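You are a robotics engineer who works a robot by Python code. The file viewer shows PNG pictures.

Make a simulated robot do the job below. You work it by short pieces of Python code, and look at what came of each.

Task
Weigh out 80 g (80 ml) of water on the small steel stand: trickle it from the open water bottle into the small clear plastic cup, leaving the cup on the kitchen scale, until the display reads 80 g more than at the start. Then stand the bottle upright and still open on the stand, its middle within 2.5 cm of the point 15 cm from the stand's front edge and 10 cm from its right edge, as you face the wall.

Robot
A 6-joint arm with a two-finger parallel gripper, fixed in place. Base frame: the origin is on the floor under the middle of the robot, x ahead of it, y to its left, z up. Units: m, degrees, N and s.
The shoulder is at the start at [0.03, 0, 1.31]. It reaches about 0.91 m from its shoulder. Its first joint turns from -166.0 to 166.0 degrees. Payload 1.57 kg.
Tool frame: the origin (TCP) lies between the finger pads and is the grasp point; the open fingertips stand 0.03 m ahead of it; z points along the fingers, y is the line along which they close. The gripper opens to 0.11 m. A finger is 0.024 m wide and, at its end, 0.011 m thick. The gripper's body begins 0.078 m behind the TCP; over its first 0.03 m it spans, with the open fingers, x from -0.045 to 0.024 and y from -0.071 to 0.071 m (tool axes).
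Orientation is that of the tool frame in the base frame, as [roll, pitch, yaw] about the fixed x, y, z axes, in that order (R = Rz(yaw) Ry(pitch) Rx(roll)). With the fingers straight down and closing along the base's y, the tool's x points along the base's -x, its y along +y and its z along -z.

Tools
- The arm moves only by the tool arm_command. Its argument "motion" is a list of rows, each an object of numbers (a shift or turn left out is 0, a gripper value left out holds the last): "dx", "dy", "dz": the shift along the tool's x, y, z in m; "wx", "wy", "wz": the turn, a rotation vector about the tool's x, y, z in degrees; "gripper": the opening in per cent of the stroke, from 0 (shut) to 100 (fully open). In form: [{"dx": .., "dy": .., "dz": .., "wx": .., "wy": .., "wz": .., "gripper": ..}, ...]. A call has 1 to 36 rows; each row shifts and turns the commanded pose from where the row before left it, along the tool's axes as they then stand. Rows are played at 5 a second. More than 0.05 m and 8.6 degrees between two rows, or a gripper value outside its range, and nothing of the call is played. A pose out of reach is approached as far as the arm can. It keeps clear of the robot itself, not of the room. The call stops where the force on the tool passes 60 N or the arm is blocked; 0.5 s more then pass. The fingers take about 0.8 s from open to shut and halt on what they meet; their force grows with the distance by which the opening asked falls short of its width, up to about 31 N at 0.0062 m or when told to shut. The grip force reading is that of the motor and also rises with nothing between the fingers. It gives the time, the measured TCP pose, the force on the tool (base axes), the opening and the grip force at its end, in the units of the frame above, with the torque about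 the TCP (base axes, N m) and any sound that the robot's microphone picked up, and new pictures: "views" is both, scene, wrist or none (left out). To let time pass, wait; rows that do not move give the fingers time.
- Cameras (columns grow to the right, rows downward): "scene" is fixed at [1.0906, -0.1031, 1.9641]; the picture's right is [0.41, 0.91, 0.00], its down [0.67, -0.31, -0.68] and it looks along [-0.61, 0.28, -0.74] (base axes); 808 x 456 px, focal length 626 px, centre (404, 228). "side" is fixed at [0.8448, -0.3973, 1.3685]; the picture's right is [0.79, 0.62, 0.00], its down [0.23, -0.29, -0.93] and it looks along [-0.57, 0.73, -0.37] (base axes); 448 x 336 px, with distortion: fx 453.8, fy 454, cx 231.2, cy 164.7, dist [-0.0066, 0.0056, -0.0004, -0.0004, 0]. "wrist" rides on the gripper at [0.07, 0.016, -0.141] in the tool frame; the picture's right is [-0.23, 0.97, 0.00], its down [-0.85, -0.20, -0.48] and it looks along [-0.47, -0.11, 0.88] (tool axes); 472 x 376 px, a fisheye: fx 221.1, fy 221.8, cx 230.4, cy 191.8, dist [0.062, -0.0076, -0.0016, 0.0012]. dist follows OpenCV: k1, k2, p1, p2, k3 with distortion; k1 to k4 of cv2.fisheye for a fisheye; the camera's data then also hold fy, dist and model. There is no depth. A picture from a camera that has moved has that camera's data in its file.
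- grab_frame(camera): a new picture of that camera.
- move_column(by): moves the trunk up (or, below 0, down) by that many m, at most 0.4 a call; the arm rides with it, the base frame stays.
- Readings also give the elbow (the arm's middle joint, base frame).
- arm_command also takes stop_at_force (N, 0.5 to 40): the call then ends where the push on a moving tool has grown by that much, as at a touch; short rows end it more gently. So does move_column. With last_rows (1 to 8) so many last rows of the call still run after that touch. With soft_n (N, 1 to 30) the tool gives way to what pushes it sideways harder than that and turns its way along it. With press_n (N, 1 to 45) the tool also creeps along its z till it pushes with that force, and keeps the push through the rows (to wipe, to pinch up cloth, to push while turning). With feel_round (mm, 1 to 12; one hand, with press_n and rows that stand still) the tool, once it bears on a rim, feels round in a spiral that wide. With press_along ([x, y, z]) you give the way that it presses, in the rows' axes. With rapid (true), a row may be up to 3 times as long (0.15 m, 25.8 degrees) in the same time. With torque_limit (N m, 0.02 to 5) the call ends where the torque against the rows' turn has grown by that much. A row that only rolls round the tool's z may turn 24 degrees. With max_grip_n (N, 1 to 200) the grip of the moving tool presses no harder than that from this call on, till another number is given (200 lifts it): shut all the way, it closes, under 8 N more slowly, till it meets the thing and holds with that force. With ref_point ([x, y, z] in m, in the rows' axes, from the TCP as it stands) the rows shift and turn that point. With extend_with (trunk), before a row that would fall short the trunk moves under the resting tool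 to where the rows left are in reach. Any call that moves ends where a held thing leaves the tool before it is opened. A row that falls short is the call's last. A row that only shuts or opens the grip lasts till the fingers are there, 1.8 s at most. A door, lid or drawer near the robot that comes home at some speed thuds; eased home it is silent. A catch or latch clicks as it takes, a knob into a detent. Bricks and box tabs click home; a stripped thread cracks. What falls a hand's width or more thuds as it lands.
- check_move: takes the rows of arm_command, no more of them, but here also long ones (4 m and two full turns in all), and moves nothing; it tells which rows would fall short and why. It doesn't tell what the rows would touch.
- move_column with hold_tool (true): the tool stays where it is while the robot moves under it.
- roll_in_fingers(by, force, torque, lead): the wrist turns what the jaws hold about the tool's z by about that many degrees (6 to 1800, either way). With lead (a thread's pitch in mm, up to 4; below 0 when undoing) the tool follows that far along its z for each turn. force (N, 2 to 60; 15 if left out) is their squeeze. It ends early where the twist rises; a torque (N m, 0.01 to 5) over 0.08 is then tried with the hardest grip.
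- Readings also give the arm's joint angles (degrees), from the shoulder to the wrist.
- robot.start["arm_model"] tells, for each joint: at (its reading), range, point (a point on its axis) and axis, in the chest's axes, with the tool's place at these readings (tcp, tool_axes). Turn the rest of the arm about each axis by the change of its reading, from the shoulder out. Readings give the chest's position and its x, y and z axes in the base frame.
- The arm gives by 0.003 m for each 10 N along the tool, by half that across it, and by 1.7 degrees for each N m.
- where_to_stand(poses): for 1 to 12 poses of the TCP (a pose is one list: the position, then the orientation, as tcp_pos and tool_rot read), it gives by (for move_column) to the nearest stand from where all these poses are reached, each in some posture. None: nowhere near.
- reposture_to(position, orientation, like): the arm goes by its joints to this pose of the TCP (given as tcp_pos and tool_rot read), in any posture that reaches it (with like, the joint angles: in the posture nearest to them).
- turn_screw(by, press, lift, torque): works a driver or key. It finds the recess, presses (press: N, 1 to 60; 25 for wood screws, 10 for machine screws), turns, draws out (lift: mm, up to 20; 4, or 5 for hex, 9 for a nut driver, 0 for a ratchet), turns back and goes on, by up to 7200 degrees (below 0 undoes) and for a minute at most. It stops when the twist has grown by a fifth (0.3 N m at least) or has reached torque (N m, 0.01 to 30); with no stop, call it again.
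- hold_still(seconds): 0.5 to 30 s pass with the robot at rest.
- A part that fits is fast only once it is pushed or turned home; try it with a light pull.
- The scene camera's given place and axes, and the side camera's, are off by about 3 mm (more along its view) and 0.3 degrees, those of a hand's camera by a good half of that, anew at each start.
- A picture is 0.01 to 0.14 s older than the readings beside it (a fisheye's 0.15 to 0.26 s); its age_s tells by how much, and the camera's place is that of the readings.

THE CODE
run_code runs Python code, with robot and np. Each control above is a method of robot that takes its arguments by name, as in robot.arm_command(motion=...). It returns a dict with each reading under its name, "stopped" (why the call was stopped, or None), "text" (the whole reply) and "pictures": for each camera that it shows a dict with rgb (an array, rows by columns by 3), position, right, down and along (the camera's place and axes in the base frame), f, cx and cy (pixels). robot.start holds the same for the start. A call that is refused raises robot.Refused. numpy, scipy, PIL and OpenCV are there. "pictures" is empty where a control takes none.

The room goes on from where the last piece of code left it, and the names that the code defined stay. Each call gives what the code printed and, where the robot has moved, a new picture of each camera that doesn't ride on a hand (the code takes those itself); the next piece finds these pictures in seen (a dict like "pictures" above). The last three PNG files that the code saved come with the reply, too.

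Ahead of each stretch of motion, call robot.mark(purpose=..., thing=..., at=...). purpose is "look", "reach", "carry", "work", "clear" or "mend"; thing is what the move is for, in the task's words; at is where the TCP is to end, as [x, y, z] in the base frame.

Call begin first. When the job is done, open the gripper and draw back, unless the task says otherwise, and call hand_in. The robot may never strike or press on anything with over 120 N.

Request:
begin()

```text
The code runs in /workdir/runs/start0.
clock: 0.0
tcp_pos: [0.543, 0.0088, 1.1999]
tool_rot: [-180.0, 0.1, -180.0]
ft_force: [0.6, -0.4, 0.7]
wrist_torque: [-0.02, -0.01, 0.0]
gripper_width: 0.1098
finger_force: 0.1
joint angles: [-1.0, 33.9, 0.0, 87.1, -19.1, 69.4, -18.2]
elbow: [0.2525, 0.0021, 1.5733]
trunk travel left (down, up): [-0.303, 0.287]
chest position: [0.0002, 0.0006, 1.3097]
chest axes: [[1.0, 0.0004, 0.0], [-0.0004, 1.0, 0.0], [0.0, 0.0, 1.0]]
at 0 s; pictures: scene, side
```

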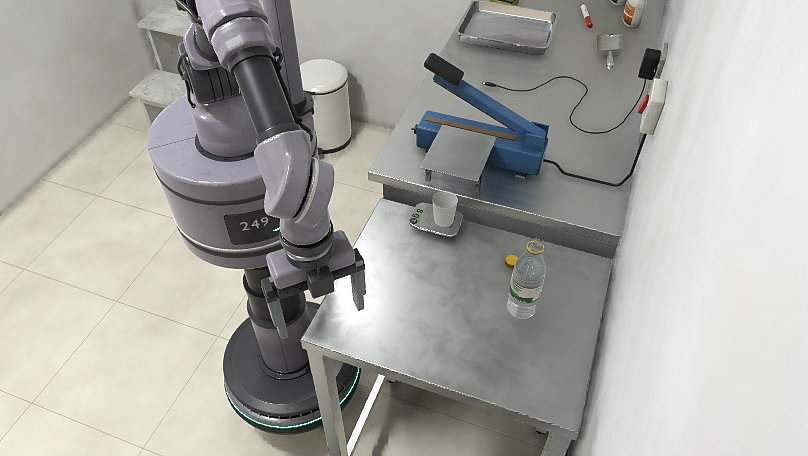

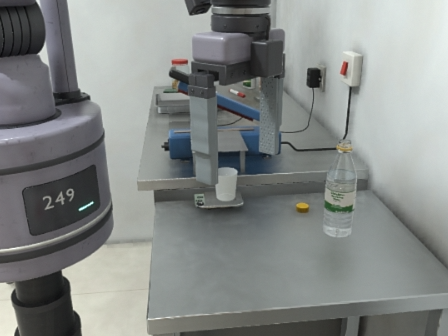

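```python
import numpy as np, cv2, json
from PIL import Image
s=robot.start
print({k:(v if k not in('pictures','text') else None) for k,v in s.items()})
for k,p in s['pictures'].items():
    print(k,{a:b for a,b in p.items() if a!='rgb'})
def save(p,name,box=None,z=2):
    im=Image.fromarray(np.asarray(p['rgb'] if isinstance(p,dict) else p).astype(np.uint8))
    if box: im=im.crop(box)
    im=im.resize((int(im.width*z),int(im.height*z)),Image.LANCZOS); im.save(name)
save(s['pictures']['scene'],'a.png',(280,160,660,456),4)
save(s['pictures']['side'],'b.png',None,3)
w=robot.grab_frame(camera='wrist')
print(w['text'])
print({a:b for a,b in w['pictures']['wrist'].items() if a!='rgb'})
save(w['pictures']['wrist'],'c.png',None,3)
```

```text
{'stopped': None, 'text': None, 'clock': 0.0, 'tcp_pos': [0.543, 0.0088, 1.1999], 'tool_rot': [-180.0, 0.1, -180.0], 'ft_force': [0.6, -0.4, 0.7], 'wrist_torque': [-0.02, -0.01, 0.0], 'gripper_width': 0.1098, 'finger_force': 0.1, 'joint angles': [-1.0, 33.9, 0.0, 87.1, -19.1, 69.4, -18.2], 'elbow': [0.2525, 0.0021, 1.5733], 'trunk travel left (down, up)': [-0.303, 0.287], 'chest position': [0.0002, 0.0006, 1.3097], 'chest axes': [[1.0, 0.0004, 0.0], [-0.0004, 1.0, 0.0], [0.0, 0.0, 1.0]], 'pictures': None, 'arm_model': {'at': [-0.97, 33.87, 0.0, 87.06, -19.07, 69.39, -18.17], 'range': [[-164.0, 164.0], [-84.0, 118.0], [0.0, 0.0], [2.0, 147.0], [-164.0, 164.0], [-164.0, 164.0], [-172.0, 172.0]], 'point': [[0.03, 0.0, -0.1619], [0.03, 0.0, 0.0], [0.0874, 0.001, 0.0855], [0.2516, 0.0038, 0.2646], [0.3573, 0.0056, 0.2438], [0.542, 0.0087, 0.1331], [0.5421, 0.0087, 0.0631]], 'axis': [[0.0, 0.0, -1.0], [-0.017, 0.9999, 0.0], [0.0, 0.0, 0.0], [-0.017, 0.9999, 0.0], [0.8577, 0.0146, -0.5139], [0.2697, 0.8231, -0.4998], [0.0002, 0.0004, -1.0]], 'slides':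 [False, False, False, False, False, False, False], 'tcp': [0.5421, 0.0088, -0.1099], 'tool_axes': [[-1.0, -0.0006, -0.0002], [-0.0006, 1.0, 0.0004], [0.0002, 0.0004, -1.0]]}}
scene {'position': array([ 1.0906, -0.1031,  1.9641]), 'right': array([0.4149, 0.9098, 0.    ]), 'down': array([ 0.6713, -0.3061, -0.675 ]), 'along': array([-0.6142,  0.2801, -0.7378]), 'f': 626.4, 'cx': 404.0, 'cy': 228.0, 'age_s': 0.03}
wrist {'position': array([0.4722, 0.025 , 1.3418]), 'right': array([2.245e-01, 9.745e-01, 6.000e-04]), 'down': array([ 0.8555, -0.1975,  0.4786]), 'along': array([ 0.4666, -0.1069, -0.878 ]), 'f': 221.1, 'cx': 230.4, 'cy': 191.8, 'fy': 221.8, 'dist': array([ 0.062 , -0.0076, -0.0016,  0.0012]), 'model': 'fisheye', 'age_s': 0.261}
side {'position': array([ 0.8448, -0.3973,  1.3685]), 'right': array([0.7875, 0.6163, 0.    ]), 'down': array([ 0.2264, -0.2893, -0.9301]), 'along': array([-0.5732,  0.7324, -0.3674]), 'f': 453.8, 'cx': 231.2, 'cy': 164.7, 'fy': 454.0, 'dist': array([-0.0066,  0.0056, -0.0004, -0.0004,  0.    ]), 'model': 'radial', 'age_s': 0.041}
taken
{'position': array([0.4722, 0.025 , 1.3418]), 'right': array([2.245e-01, 9.745e-01, 6.000e-04]), 'down': array([ 0.8555, -0.1975,  0.4786]), 'along': array([ 0.4666, -0.1069, -0.878 ]), 'f': 221.1, 'cx': 230.4, 'cy': 191.8, 'fy': 221.8, 'dist': array([ 0.062 , -0.0076, -0.0016,  0.0012]), 'model': 'fisheye', 'age_s': 0.261}
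at 0 s; pictures: a.png, b.png, c.png
```

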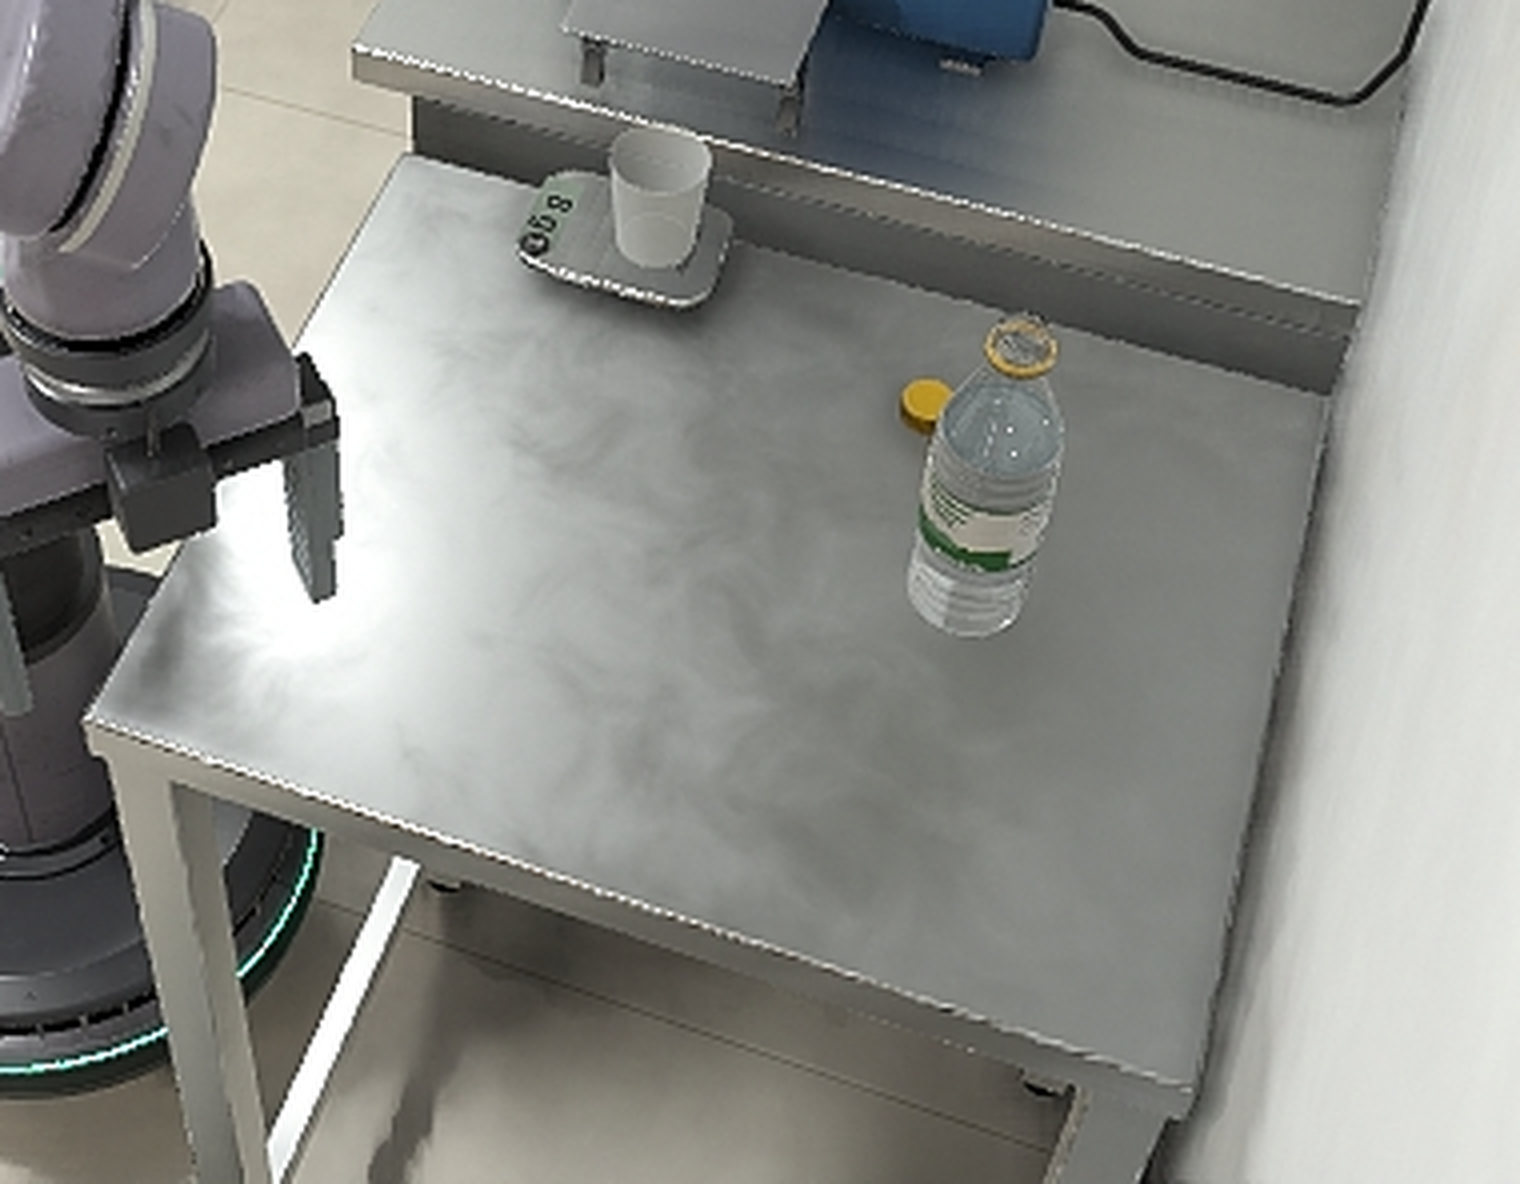

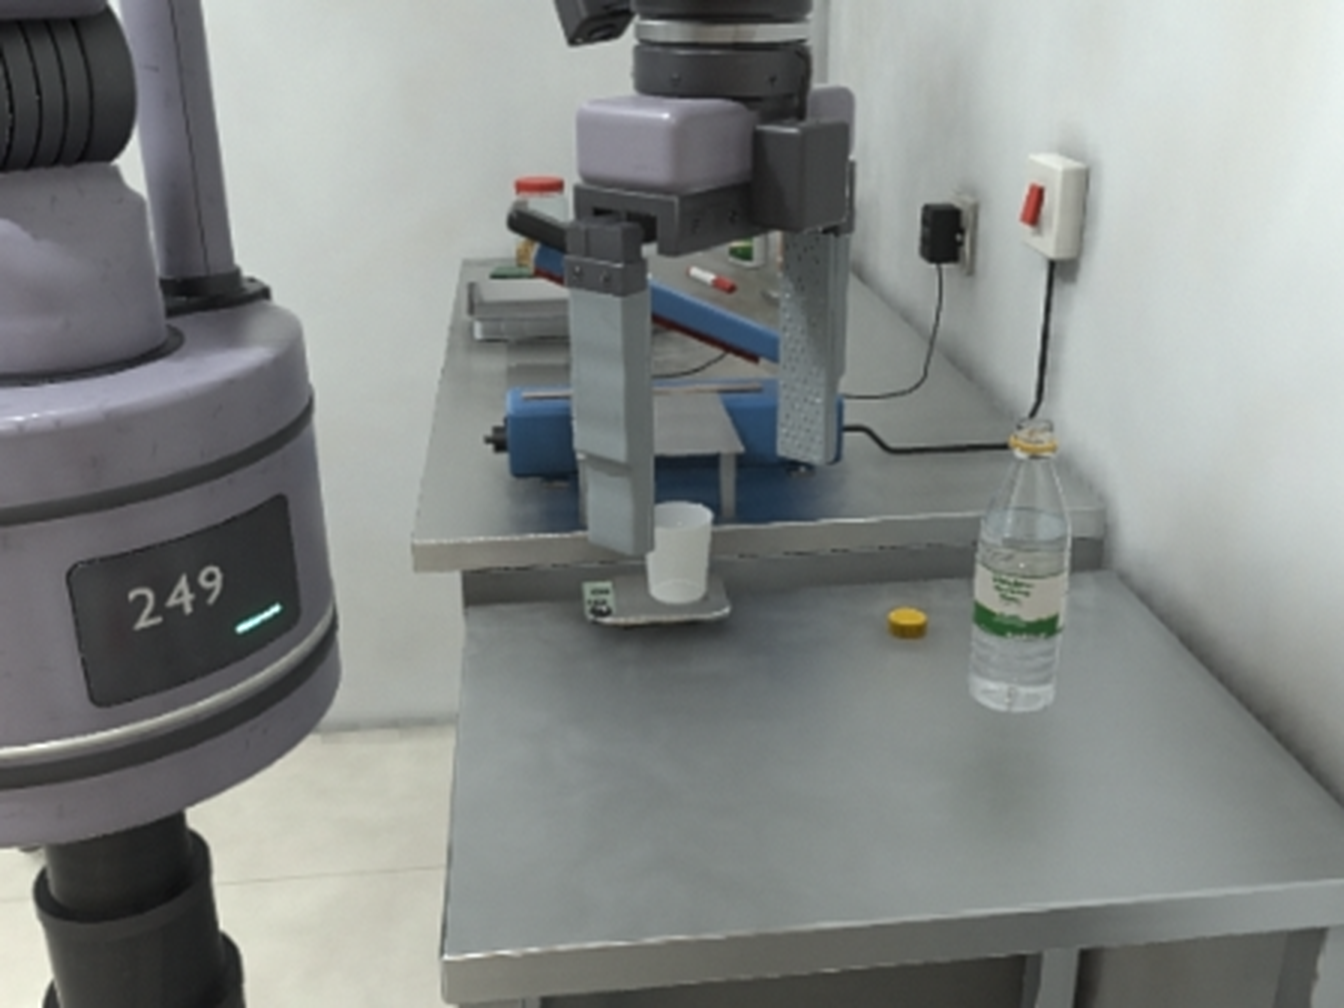

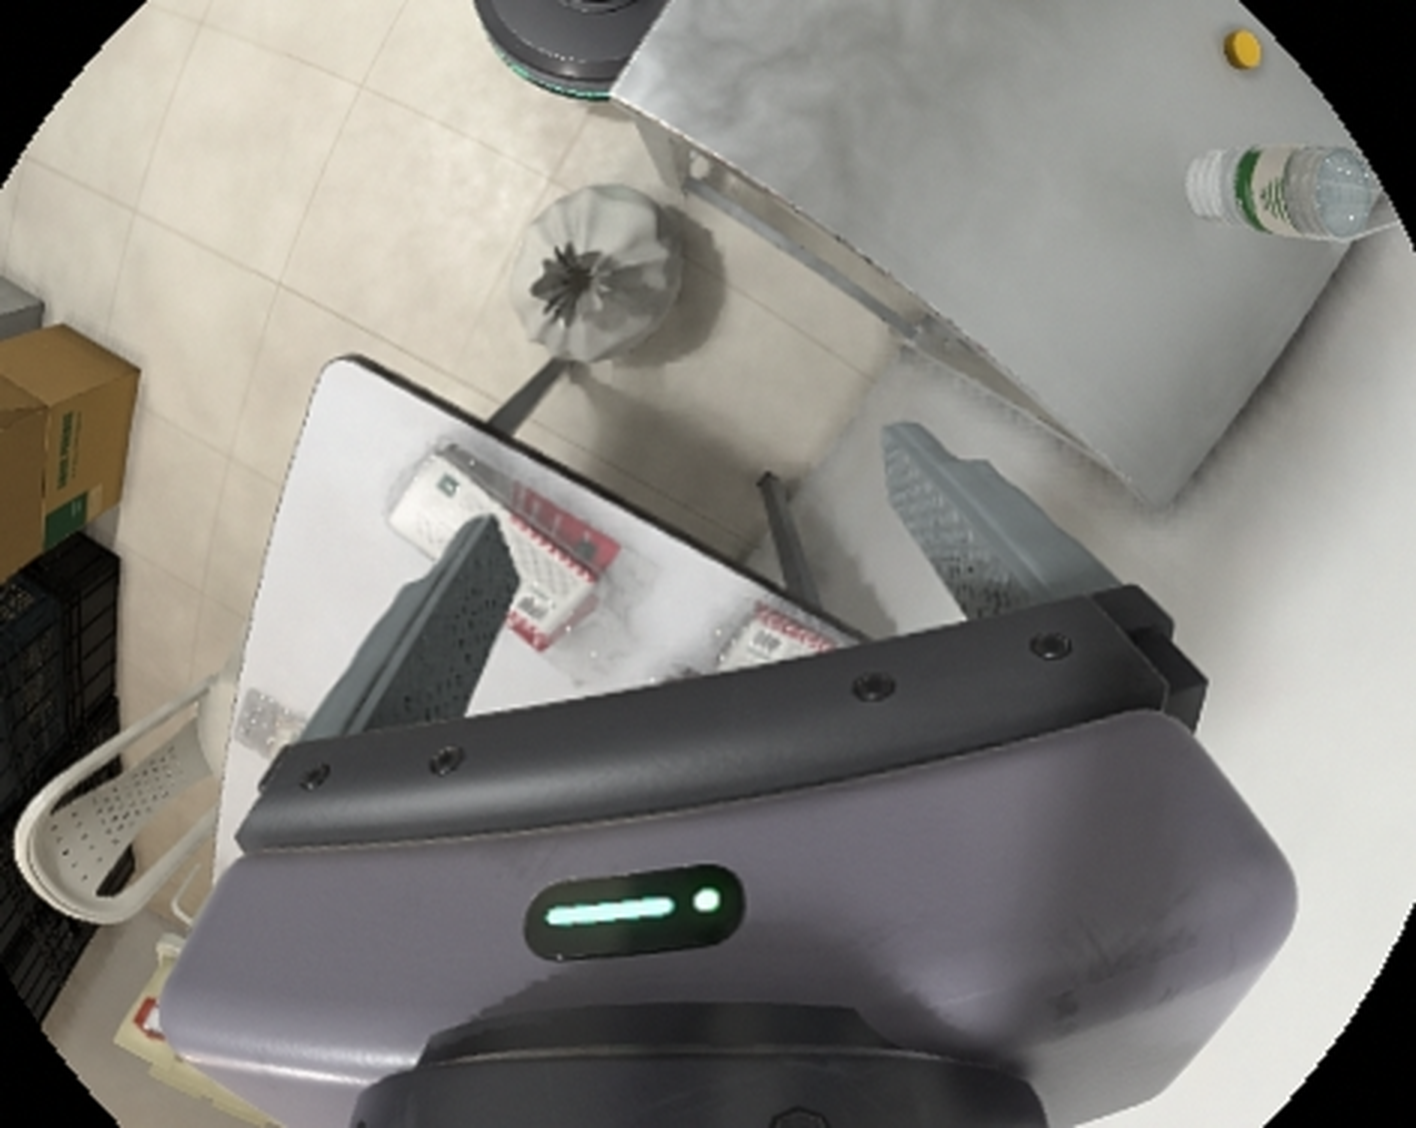

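```python
from PIL import ImageDraw
from scipy.spatial.transform import Rotation as Rot
P0=s['pictures']
def ray(p,u,v):
    K=np.array([[p['f'],0,p['cx']],[0,p.get('fy',p['f']),p['cy']],[0,0,1.]])
    pt=np.array([[[u,v]]],float)
    if p.get('model')=='fisheye':
        x,y=cv2.fisheye.undistortPoints(pt,K,np.array(p['dist'],float))[0,0]
    elif p.get('model')=='radial':
        x,y=cv2.undistortPoints(pt,K,np.array(p['dist'],float))[0,0]
    else:
        x,y=(u-p['cx'])/p['f'],(v-p['cy'])/p['f']
    d=x*np.array(p['right'])+y*np.array(p['down'])+np.array(p['along'])
    return np.array(p['position']),d/np.linalg.norm(d)
def proj(p,X):
    X=np.atleast_2d(np.array(X,float))-p['position']
    c=np.stack([X@p['right'],X@p['down'],X@p['along']],1)
    fx,fy=p['f'],p.get('fy',p['f'])
    if p.get('model')=='fisheye':
        r=np.hypot(c[:,0],c[:,1]);th=np.arctan2(r,c[:,2]);k=p['dist']
        td=th*(1+k[0]*th**2+k[1]*th**4+k[2]*th**6+k[3]*th**8)
        x=c[:,0]/r*td;y=c[:,1]/r*td
    else:
        x=c[:,0]/c[:,2];y=c[:,1]/c[:,2]
        if p.get('model')=='radial':
            k1,k2,p1,p2,k3=p['dist'];r2=x*x+y*y;f=1+k1*r2+k2*r2**2+k3*r2**3
            x,y=x*f+2*p1*x*y+p2*(r2+2*x*x),y*f+p1*(r2+2*y*y)+2*p2*x*y
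    return np.stack([x*fx+p['cx'],y*fy+p['cy']],1)
def tri(obs):
    A=np.zeros((3,3));b=np.zeros(3);R=[]
    for p,u,v in obs:
        o,d=ray(p,u,v);M=np.eye(3)-np.outer(d,d);A+=M;b+=M@o;R.append((o,M))
    X=np.linalg.solve(A,b)
    return X,[round(float(np.linalg.norm(M@(X-o))),4) for o,M in R]
def onz(p,u,v,z):
    o,d=ray(p,u,v);return o+d*(z-o[2])/d[2]
def crop(p,box,z,pts=None,grid=True):
    rgb=p['rgb'] if isinstance(p,dict) else p
    im=Image.fromarray(np.asarray(rgb).astype(np.uint8)).crop(box)
    im=im.resize((int(im.width*z),int(im.height*z)),Image.BICUBIC)
    d=ImageDraw.Draw(im)
    if grid:
        for u in range((box[0]//10+1)*10,box[2],10):
            x=(u+.5-box[0])*z;d.line([x,0,x,8],fill='red');d.text((x+2,8),str(u),fill='red')
        for v in range((box[1]//10+1)*10,box[3],10):
            y=(v+.5-box[1])*z;d.line([0,y,8,y],fill='red');d.text((10,y-5),str(v),fill='red')
    if pts is not None:
        for u,v in pts:
            x=(u+.5-box[0])*z;y=(v+.5-box[1])*z;d.ellipse([x-1,y-1,x+1,y+1],fill='red')
    return im
def hcat(ims,name):
    W=sum(i.width for i in ims);H=max(i.height for i in ims);o=Image.new('RGB',(W,H));x=0
    for i in ims:o.paste(i,(x,0));x+=i.width
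    o.save(name)
def avg(cam,n=6):
    ps=[robot.grab_frame(camera=cam)['pictures'][cam] for _ in range(n)]
    p=dict(ps[-1]);p['rgb']=np.mean([q['rgb'].astype(float) for q in ps],0);return p
SC=avg('scene');SD=avg('side');WR=avg('wrist')
hcat([crop(SC,(400,180,480,250),9),crop(SD,(185,155,255,225),9)],'a.png')
hcat([crop(SC,(495,230,560,330),9),crop(SD,(310,135,370,245),9)],'b.png')
hcat([crop(WR,(380,0,472,100),9)],'c.png')
print(tri([(SC,280+88/4-.5,160+718/4-.5),(SD,443/3-.5,958/3-.5),(WR,611/3-.5,94/3-.5)]))
print(tri([(SC,280+405/4-.5,160+155/4-.5),(SD,465/3-.5,607/3-.5)]))
print(tri([(SC,280+1328/4-.5,160+397/4-.5),(SD,1112/3-.5,572/3-.5)]))
print(tri([(SC,280+1192/4-.5,160+1092/4-.5),(WR,1160/3-.5,510/3-.5)]))
print('cap',tri([(SC,280+927/4-.5,160+400/4-.5),(SD,908/3-.5,617/3-.5),(WR,1246/3-.5,48/3-.5)]))
print(robot.grab_frame(camera='side').keys())
```

```text
(array([ 0.35915004, -0.0041747 ,  0.85145875]), [0.0012, 0.0001, 0.0012])
(array([0.04482332, 0.30793036, 0.85079513]), [0.0019, 0.0019])
(array([0.45285604, 0.71202515, 0.85447608]), [0.0009, 0.0009])
(array([0.76357305, 0.402028  , 0.84789561]), [0.0016, 0.0016])
cap (array([0.3652133 , 0.49581581, 0.86646671]), [0.0009, 0.0016, 0.0016])
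dict_keys(['stopped', 'text', 'taken', 'pictures'])
at 0 s; pictures: a.png, b.png, c.png
```

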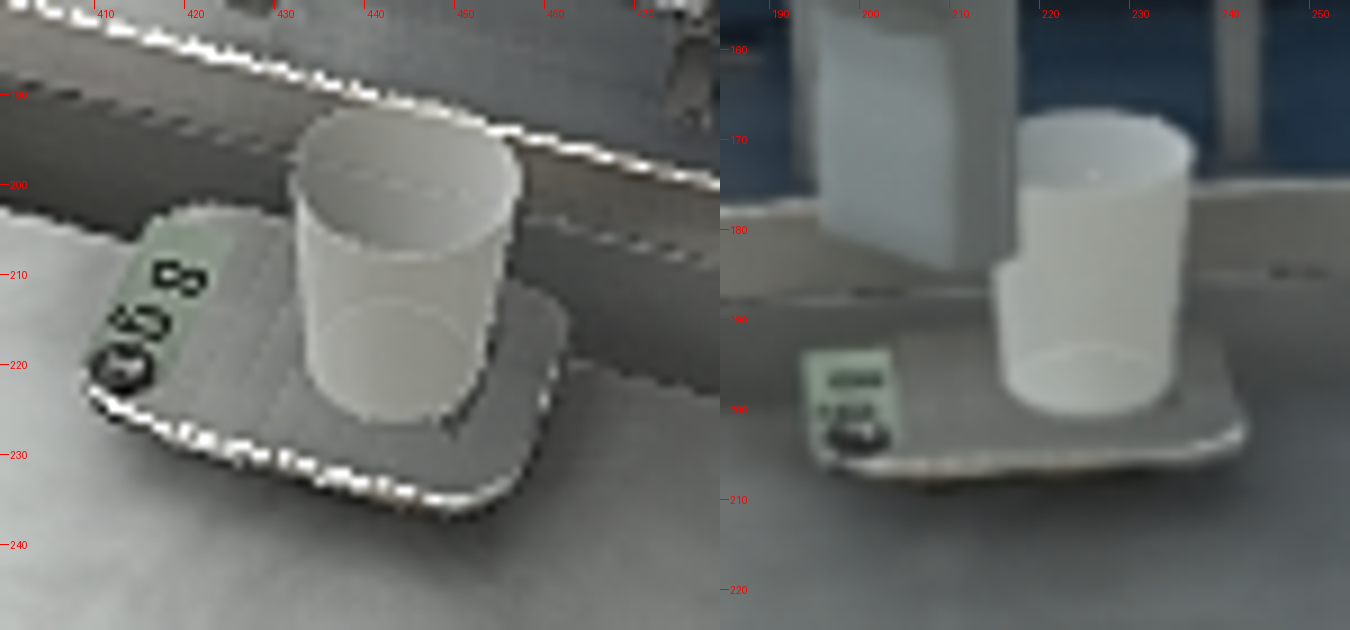

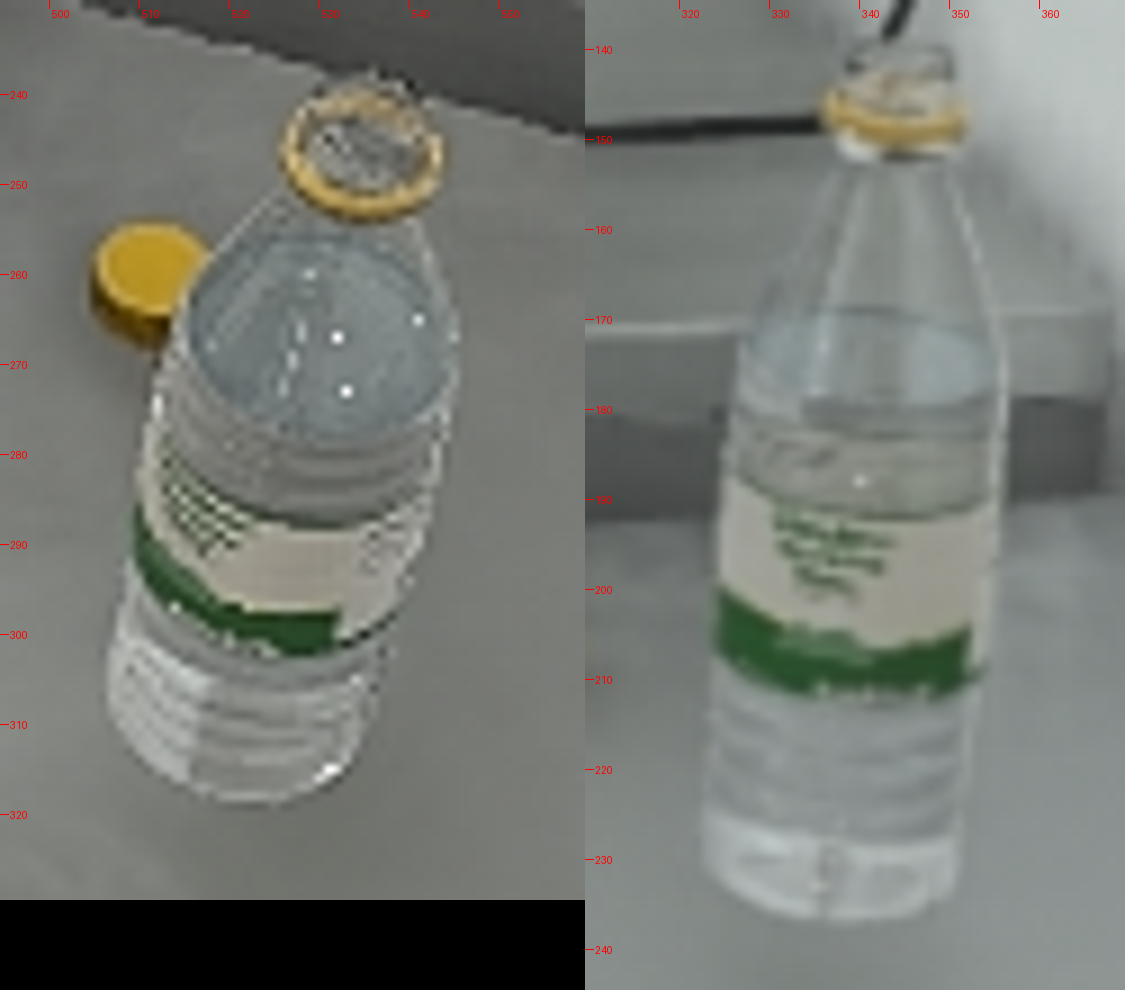

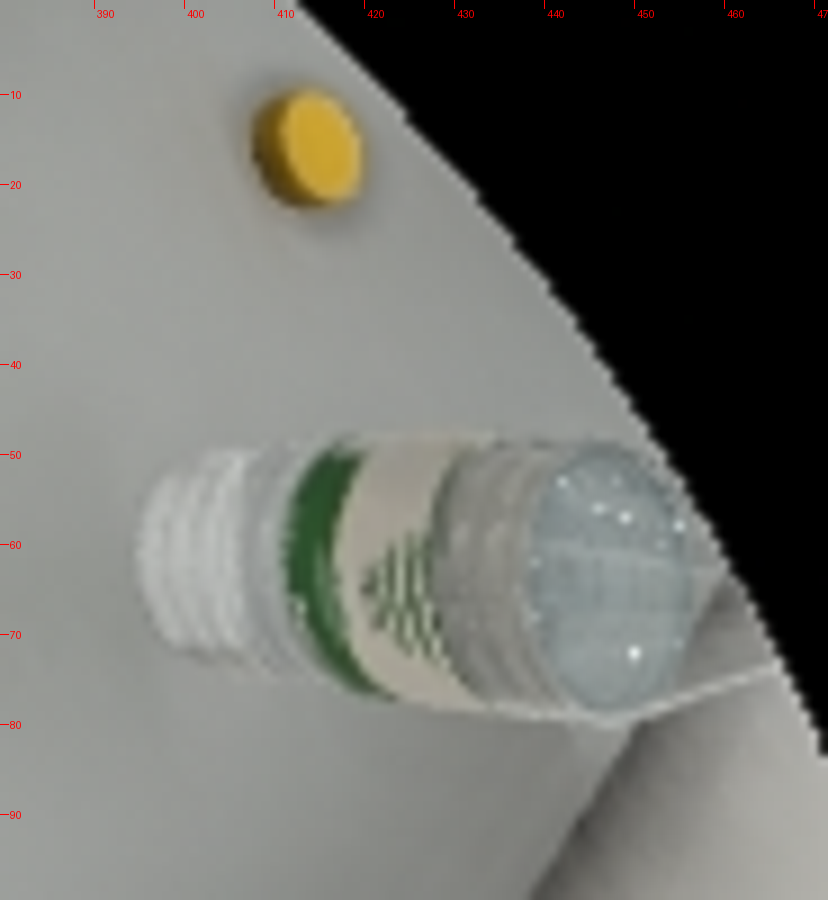

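```python
def px(box,z,x,y,off=0): return (box[0]+(x-off)/z-.5, box[1]+y/z-.5)
b1=(400,180,480,250);b2=(185,155,255,225);b3=(495,230,560,330);b4=(310,135,370,245);b5=(380,0,472,100)
print('cup rim',tri([(SC,*px(b1,9,406,181)),(SD,*px(b2,9,1094,150,720))]))
print('cup bottom',tri([(SC,*px(b1,9,395,360)),(SD,*px(b2,9,1087,380,720))]))
print('ring',tri([(SC,*px(b3,9,363,155)),(SD,*px(b4,9,895,114,585))]))
print('mouth',tri([(SC,*px(b3,9,368,119)),(SD,*px(b4,9,899,62,585))]))
print('water',tri([(SC,*px(b3,9,320,335)),(SD,*px(b4,9,872,355,585)),(WR,*px(b5,9,610,583))]))
print('base',tri([(SC,*px(b3,9,235,700)),(SD,*px(b4,9,831,865,585))]))
def circ(c,r,n=60):
    a=np.linspace(0,2*np.pi,n,endpoint=False);return np.array(c)+r*np.stack([np.cos(a),np.sin(a),0*a],1)
for X,w,p in [((0.156,0.367,0.94),232/9,SC),((0.156,0.367,0.88),180/9,SC),((0.156,0.367,0.88),176/9,SD),((0.49,0.455,0.93),277/9,SD),((0.49,0.455,1.04),107/9,SD),((0.49,0.455,1.03),165/9,SC)]:
    print(w*((np.array(X)-p['position'])@p['along'])/p['f'])
```

```text
cup rim (array([0.20032104, 0.40563106, 0.94478432]), [0.0001, 0.0001])
cup bottom (array([0.19578635, 0.40822965, 0.87290391]), [0.0004, 0.0004])
ring (array([0.48088894, 0.4498384 , 1.05502337]), [0.0009, 0.0009])
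mouth (array([0.48144271, 0.44825728, 1.06815777]), [0.001, 0.001])
water (array([0.48024894, 0.4504905 , 0.99409239]), [0.0014, 0.0007, 0.0007])
base (array([0.48326755, 0.4484416 , 0.85870299]), [0.0004, 0.0004])
0.06013528024691359
0.048070092911877395
0.04887028913373489
0.06705600021056755
0.02484371124332795
0.035542529826521924
at 0 s; pictures: none, as the robot has not moved
```

```python
B=np.array([0.481,0.4495]);C=np.array([0.199,0.4065])
bp=np.vstack([circ([*B,z],r,40) for z,r in [(0.852,0.028),(0.862,0.0325),(0.92,0.0325),(0.96,0.0325),(0.994,0.0325),(1.055,0.017),(1.068,0.0125)]])
cp=np.vstack([circ([*C,z],r,40) for z,r in [(0.945,0.029),(0.875,0.0235)]])
hcat([crop(SC,b1,9,proj(SC,cp)),crop(SD,b2,9,proj(SD,cp))],'a.png')
hcat([crop(SC,b3,9,proj(SC,bp)),crop(SD,b4,9,proj(SD,bp)),crop(WR,b5,6,proj(WR,bp))],'b.png')
# other things
for nm,a,b in [('bench corner top',(280+355/4,160+45/4),(414/3,541/3)),('bench edge right',(280+1360/4,160+303/4),(1103/3,508/3)),('tray corner',(280+797/4,160+84/4),(742/3,451/3)),('handle tip',(430,60),(515/3,215/3)),('switch',(645,104),(1033/3,205/3))]:
    print(nm,tri([(SC,*a),(SD,*b)]))
for nm,(x,y) in dict(disp8=(180,277),g=(142,322),btn=(123,368),c1=(85,385),c2=(490,510),c3=(575,305),c4=(170,200)).items():
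    print(nm,onz(SC,*px(b1,9,x,y),0.874))
save(SC,'c.png',None,2)
```

```text
bench corner top (array([-0.00650163,  0.30015621,  0.9009631 ]), [0.0001, 0.0001])
bench edge right (array([0.43082321, 0.73776736, 0.90080348]), [0.0002, 0.0002])
tray corner (array([0.20408179, 0.49033126, 0.97508647]), [0.0014, 0.0014])
handle tip (array([-0.0480759 ,  0.48202301,  1.14933271]), [0.0011, 0.0011])
switch (array([0.29559056, 0.83025578, 1.14795228]), [0.0011, 0.0011])
disp8 [0.14577041 0.36902637 0.874     ]
g [0.15665754 0.35260265 0.874     ]
btn [0.1698025  0.34084959 0.874     ]
c1 [0.17121346 0.32910213 0.874     ]
c2 [0.25489554 0.4059585  0.874     ]
c3 [0.19907844 0.46077665 0.874     ]
c4 [0.11827449 0.3791055  0.874     ]
at 0 s; pictures: a.png, b.png, c.png
```

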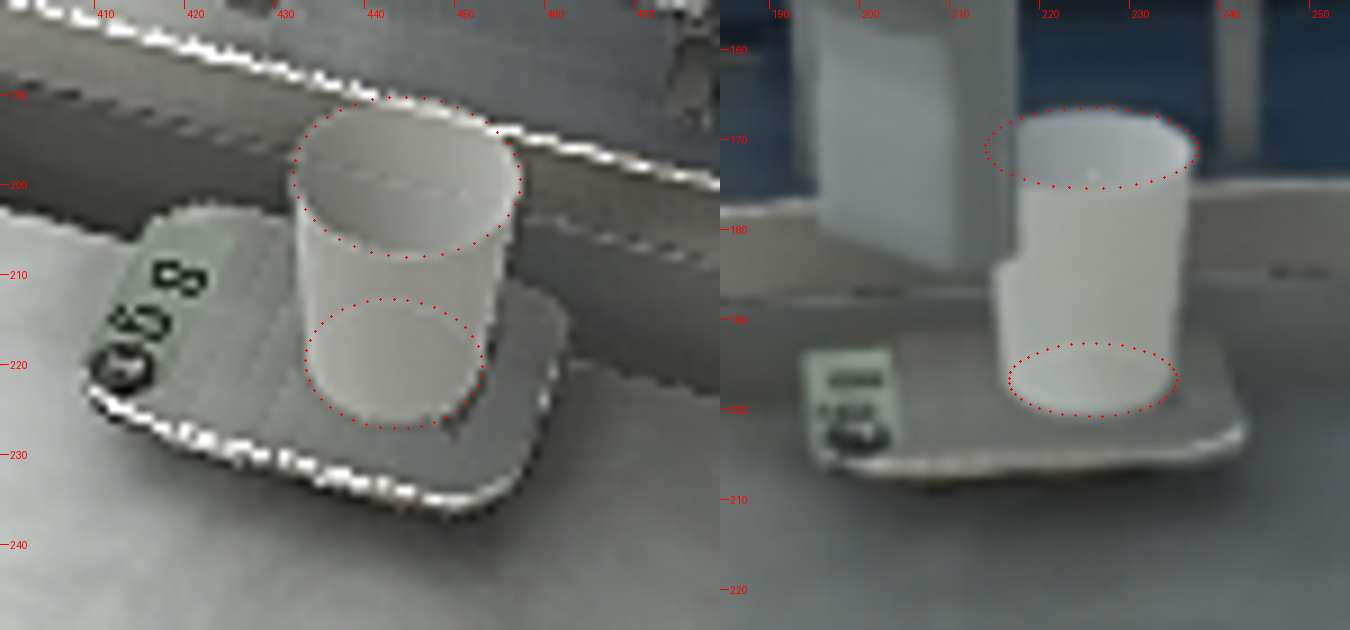

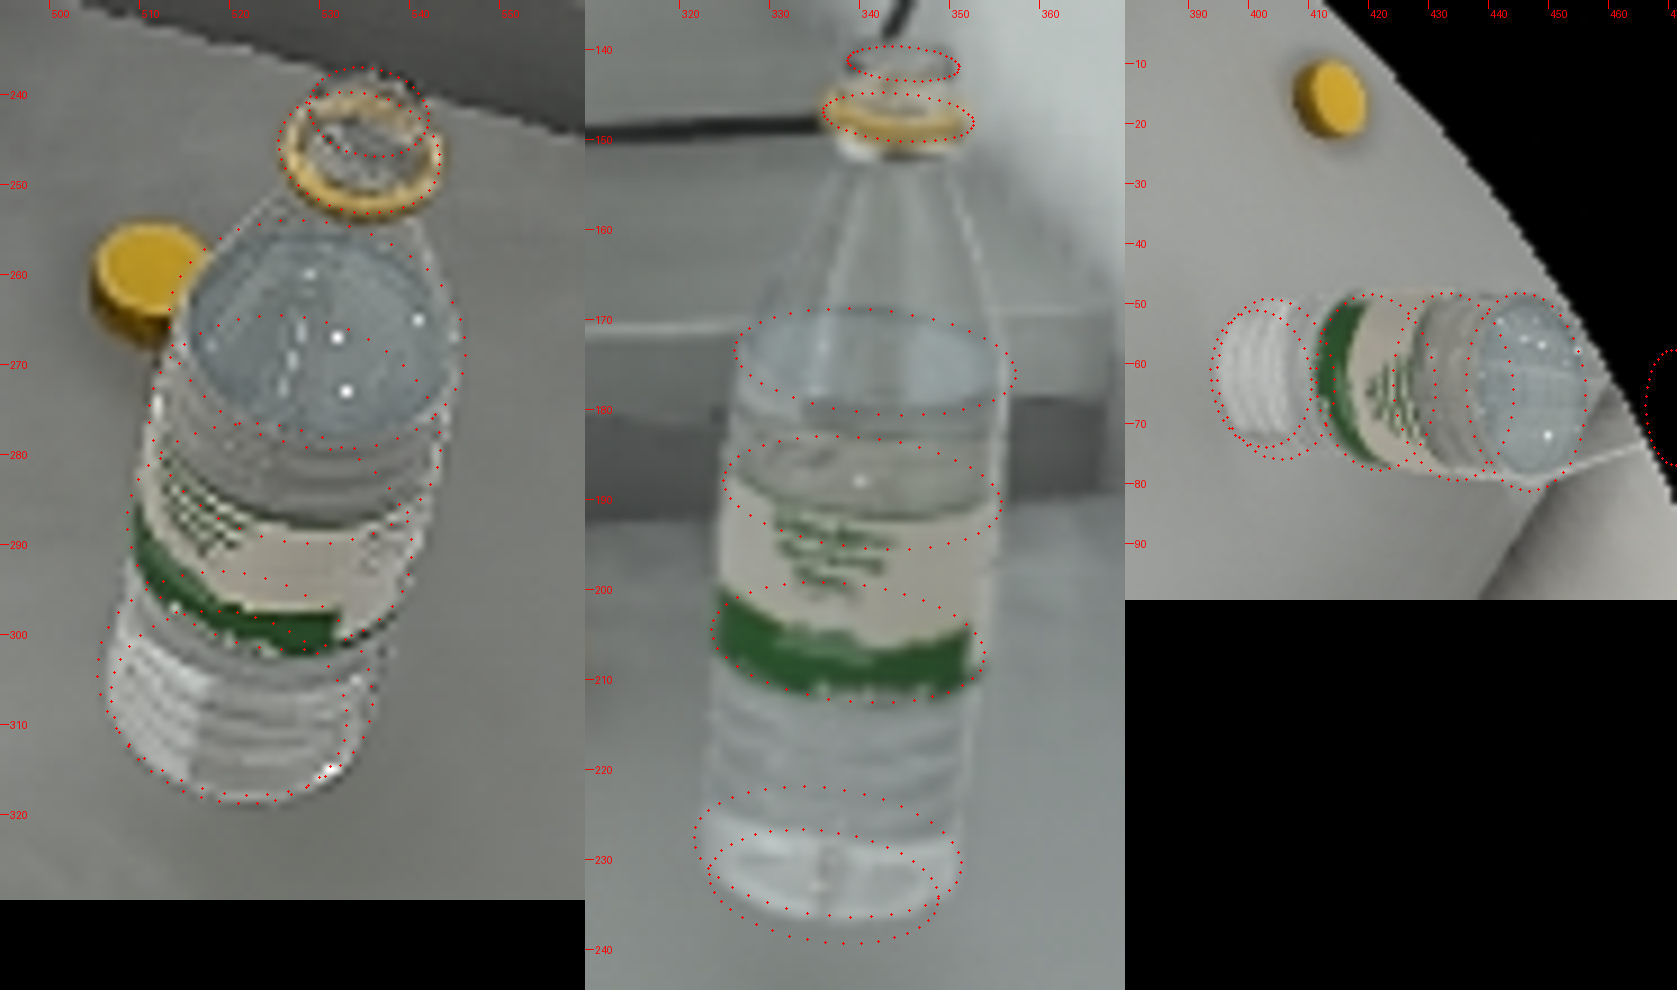

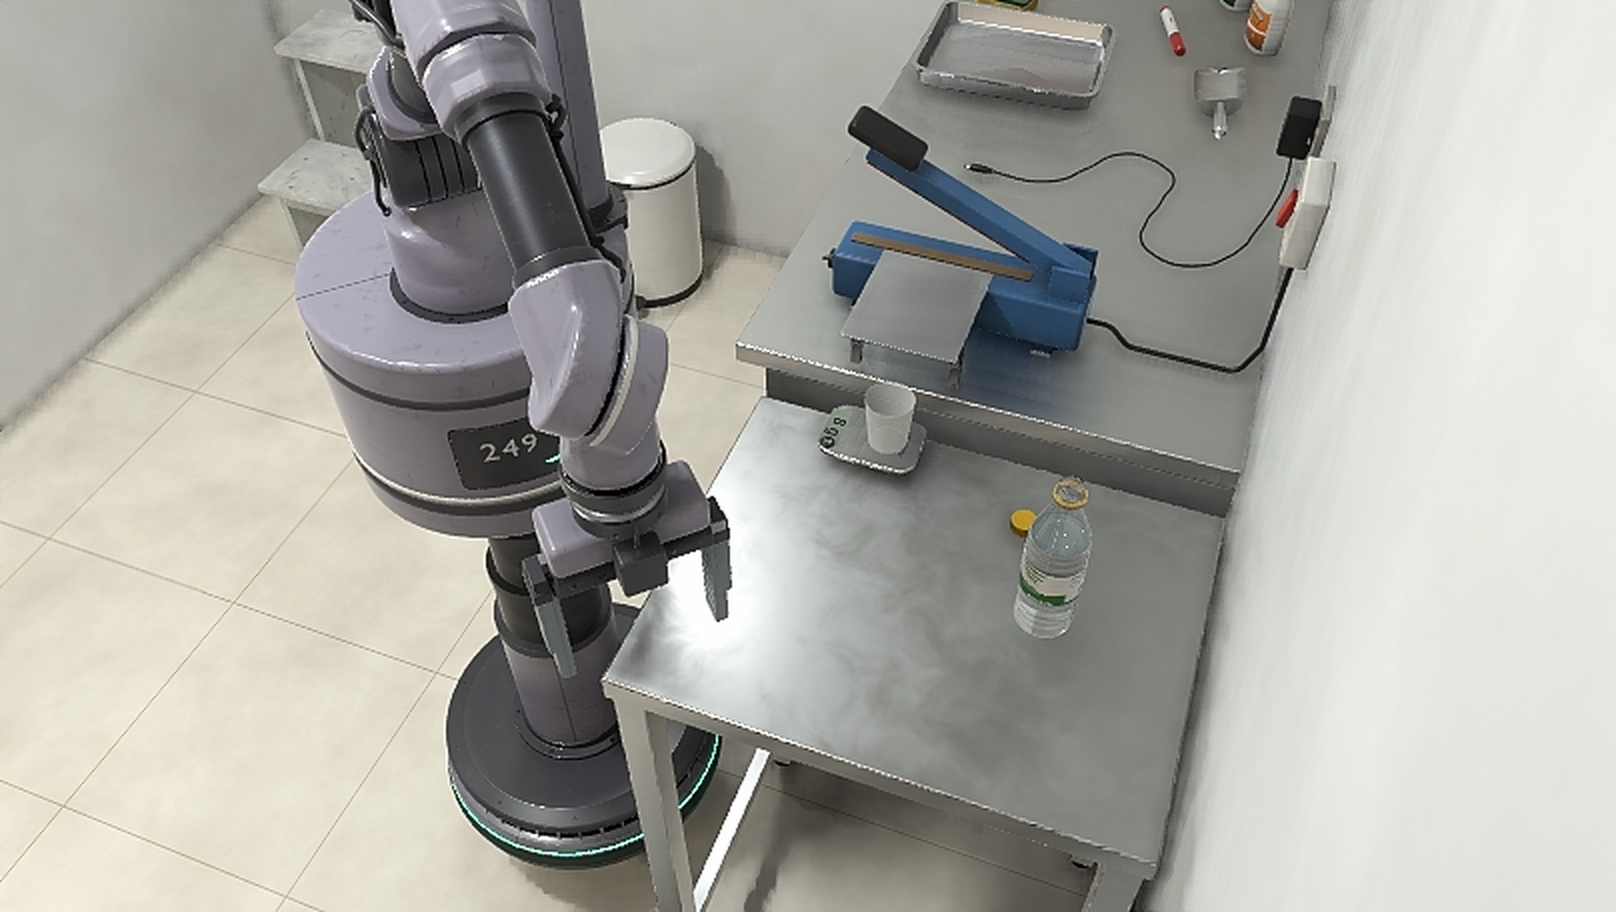

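```python
ZT=0.85;H=0.218
# water model
prof_z=[0,0.01,0.135,0.146,0.198,0.218];prof_r=[0.027,0.031,0.031,0.030,0.0115,0.011]
g=np.arange(-0.032,0.032,0.001)+0.0005;zz=np.arange(0,H,0.001)+0.0005
X,Y,Z=np.meshgrid(g,g,zz,indexing='ij');m=np.hypot(X,Y)<np.interp(Z,prof_z,prof_r);VX,VZ=X[m],Z[m]
V0=(VZ<0.144).sum()/1000;print('total',m.sum()/1000,'water',V0)
def Vkeep(th):
    t=np.radians(th);k=(VZ-H)*np.cos(t)-(VX-0.011)*np.sin(t)<0;return k.sum()/1000,VZ[k].mean()
for th in range(60,88,2):print(th,np.round(V0-Vkeep(th)[0],1),round(Vkeep(th)[1],3))
def hv(y):return np.array([np.cos(np.radians(y)),np.sin(np.radians(y)),0])
UP=np.array([0,0,1.])
def Rside(yaw):
    z=hv(yaw);return np.stack([UP,np.cross(z,UP),z],1)
def pourpose(dyaw,ayaw,th,gh,back=0.01,lipz=0.965,zoff=0.0):
    d=hv(dyaw);Rt=Rot.from_rotvec(np.cross(UP,d)*np.radians(th)).as_matrix()
    R0=Rside(ayaw);lip=np.array([*C,lipz])-back*d
    off=UP*(H-gh)+0.012*d+zoff*R0[:,2]
    return lip-Rt@off,Rt@R0
R00=Rot.from_euler('xyz',s['tool_rot'],degrees=True).as_matrix();p00=np.array(s['tcp_pos'])
camT={k:R00.T@(np.array(WR[k])-(p00 if k=='position' else 0)) for k in('position','right','down','along')}
def wcam(p,R):
    c={k:v for k,v in WR.items() if k!='rgb'}
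    for k in camT:c[k]=R@camT[k]+(p if k=='position' else 0)
    return c
D1=np.array([0.137,0.378,0.874]);D2=np.array([0.160,0.350,0.874])
for gh in(0.095,0.105):
  for dy,ay in[(135,135),(135,115),(135,100),(135,90),(120,120),(120,105),(120,90),(105,105),(105,90),(90,90),(150,110),(150,130)]:
    p,R=pourpose(dy,ay,79,gh);c=wcam(p,R);w=p-0.243*R[:,2]
    lip=np.array([*C,0.965])-0.01*hv(dy)
    q=proj(c,[D1,D2,lip,[*C,0.945]])
    print(gh,dy,ay,'disp',q[0].round(),q[1].round(),'rad',np.hypot(*(q[0]-[230.4,191.8])).round(),'lip',q[2].round(),'cup',q[3].round(),'wrist',w.round(3),np.hypot(*w[:2]).round(3))
# trunk size
print(tri([(SC,255,224),(SD,58,199)]))
```

```text
total 519.536 water 430.908
60 -77.5 0.086
62 -74.4 0.086
64 -70.1 0.085
66 -64.5 0.084
68 -57.6 0.083
70 -48.6 0.082
72 -37.4 0.081
74 -22.9 0.079
76 -4.1 0.078
78 22.3 0.076
80 58.3 0.075
82 102.0 0.075
84 149.4 0.076
86 198.5 0.077
0.095 135 135 disp [143.  41.] [147.  72.] rad 174.0 lip [187.  11.] cup [191.  11.] wrist [0.326 0.28  1.192] 0.429
0.095 135 115 disp [105.  50.] [110.  82.] rad 190.0 lip [181.  12.] cup [175.  15.] wrist [0.265 0.223 1.177] 0.346
0.095 135 100 disp [75. 55.] [82. 90.] rad 207.0 lip [176.  13.] cup [163.  17.] wrist [0.221 0.187 1.149] 0.29
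0.095 135 90 disp [55. 58.] [64. 95.] rad 220.0 lip [173.  13.] cup [156.  18.] wrist [0.195 0.168 1.122] 0.257
0.095 120 120 disp [143.  56.] [155.  85.] rad 161.0 lip [187.  11.] cup [191.  11.] wrist [0.289 0.251 1.192] 0.383
0.095 120 105 disp [115.  64.] [129.  93.] rad 173.0 lip [182.  12.] cup [179.  14.] wrist [0.233 0.221 1.184] 0.322
0.095 120 90 disp [86. 70.] [102. 102.] rad 189.0 lip [178.  13.] cup [167.  17.] wrist [0.18  0.196 1.16 ] 0.266
0.095 105 105 disp [147.  71.] [167.  96.] rad 147.0 lip [187.  11.] cup [191.  11.] wrist [0.245 0.233 1.192] 0.339
0.095 105 90 disp [119.  79.] [142. 104.] rad 158.0 lip [182.  12.] cup [179.  14.] wrist [0.184 0.218 1.184] 0.286
0.095 90 90 disp [155.  84.] [181. 103.] rad 131.0 lip [187.  11.] cup [191.  11.] wrist [0.199 0.227 1.192] 0.302
0.095 150 110 disp [70. 40.] [66. 76.] rad 221.0 lip [175.  13.] cup [160.  18.] wrist [0.267 0.187 1.136] 0.326
0.095 150 130 disp [109.  34.] [105.  67.] rad 199.0 lip [181.  12.] cup [175.  15.] wrist [0.31  0.246 1.177] 0.396
0.105 135 135 disp [146.  49.] [150.  81.] rad 166.0 lip [191.  24.] cup [194.  23.] wrist [0.319 0.287 1.194] 0.429
0.105 135 115 disp [107.  59.] [113.  92.] rad 181.0 lip [184.  26.] cup [178.  27.] wrist [0.258 0.23  1.179] 0.346
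0.105 135 100 disp [78. 65.] [ 86. 100.] rad 198.0 lip [180.  27.] cup [167.  30.] wrist [0.214 0.194 1.151] 0.289
0.105 135 90 disp [58. 69.] [ 67. 106.] rad 211.0 lip [177.  27.] cup [159.  31.] wrist [0.188 0.175 1.124] 0.256
0.105 120 120 disp [146.  65.] [158.  94.] rad 153.0 lip [191.  24.] cup [194.  23.] wrist [0.284 0.26  1.194] 0.385
0.105 120 105 disp [117.  73.] [132. 103.] rad 164.0 lip [186.  26.] cup [182.  27.] wrist [0.229 0.23  1.186] 0.324
0.105 120 90 disp [89. 80.] [106. 112.] rad 180.0 lip [181.  27.] cup [170.  29.] wrist [0.175 0.204 1.162] 0.269
0.105 105 105 disp [150.  80.] [169. 105.] rad 138.0 lip [191.  24.] cup [194.  23.] wrist [0.243 0.243 1.194] 0.343
0.105 105 90 disp [122.  88.] [145. 113.] rad 150.0 lip [186.  26.] cup [182.  27.] wrist [0.182 0.228 1.186] 0.292
0.105 90 90 disp [157.  93.] [184. 112.] rad 123.0 lip [191.  24.] cup [194.  23.] wrist [0.199 0.237 1.194] 0.309
0.105 150 110 disp [73. 50.] [69. 86.] rad 212.0 lip [178.  27.] cup [163.  30.] wrist [0.258 0.192 1.138] 0.322
0.105 150 130 disp [112.  43.] [108.  76.] rad 191.0 lip [184.  26.] cup [178.  27.] wrist [0.302 0.251 1.179] 0.393
(array([ 0.16619093, -0.01949399,  1.02045376]), [0.0016, 0.0016])
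at 0 s; pictures: none, as the robot has not moved
```

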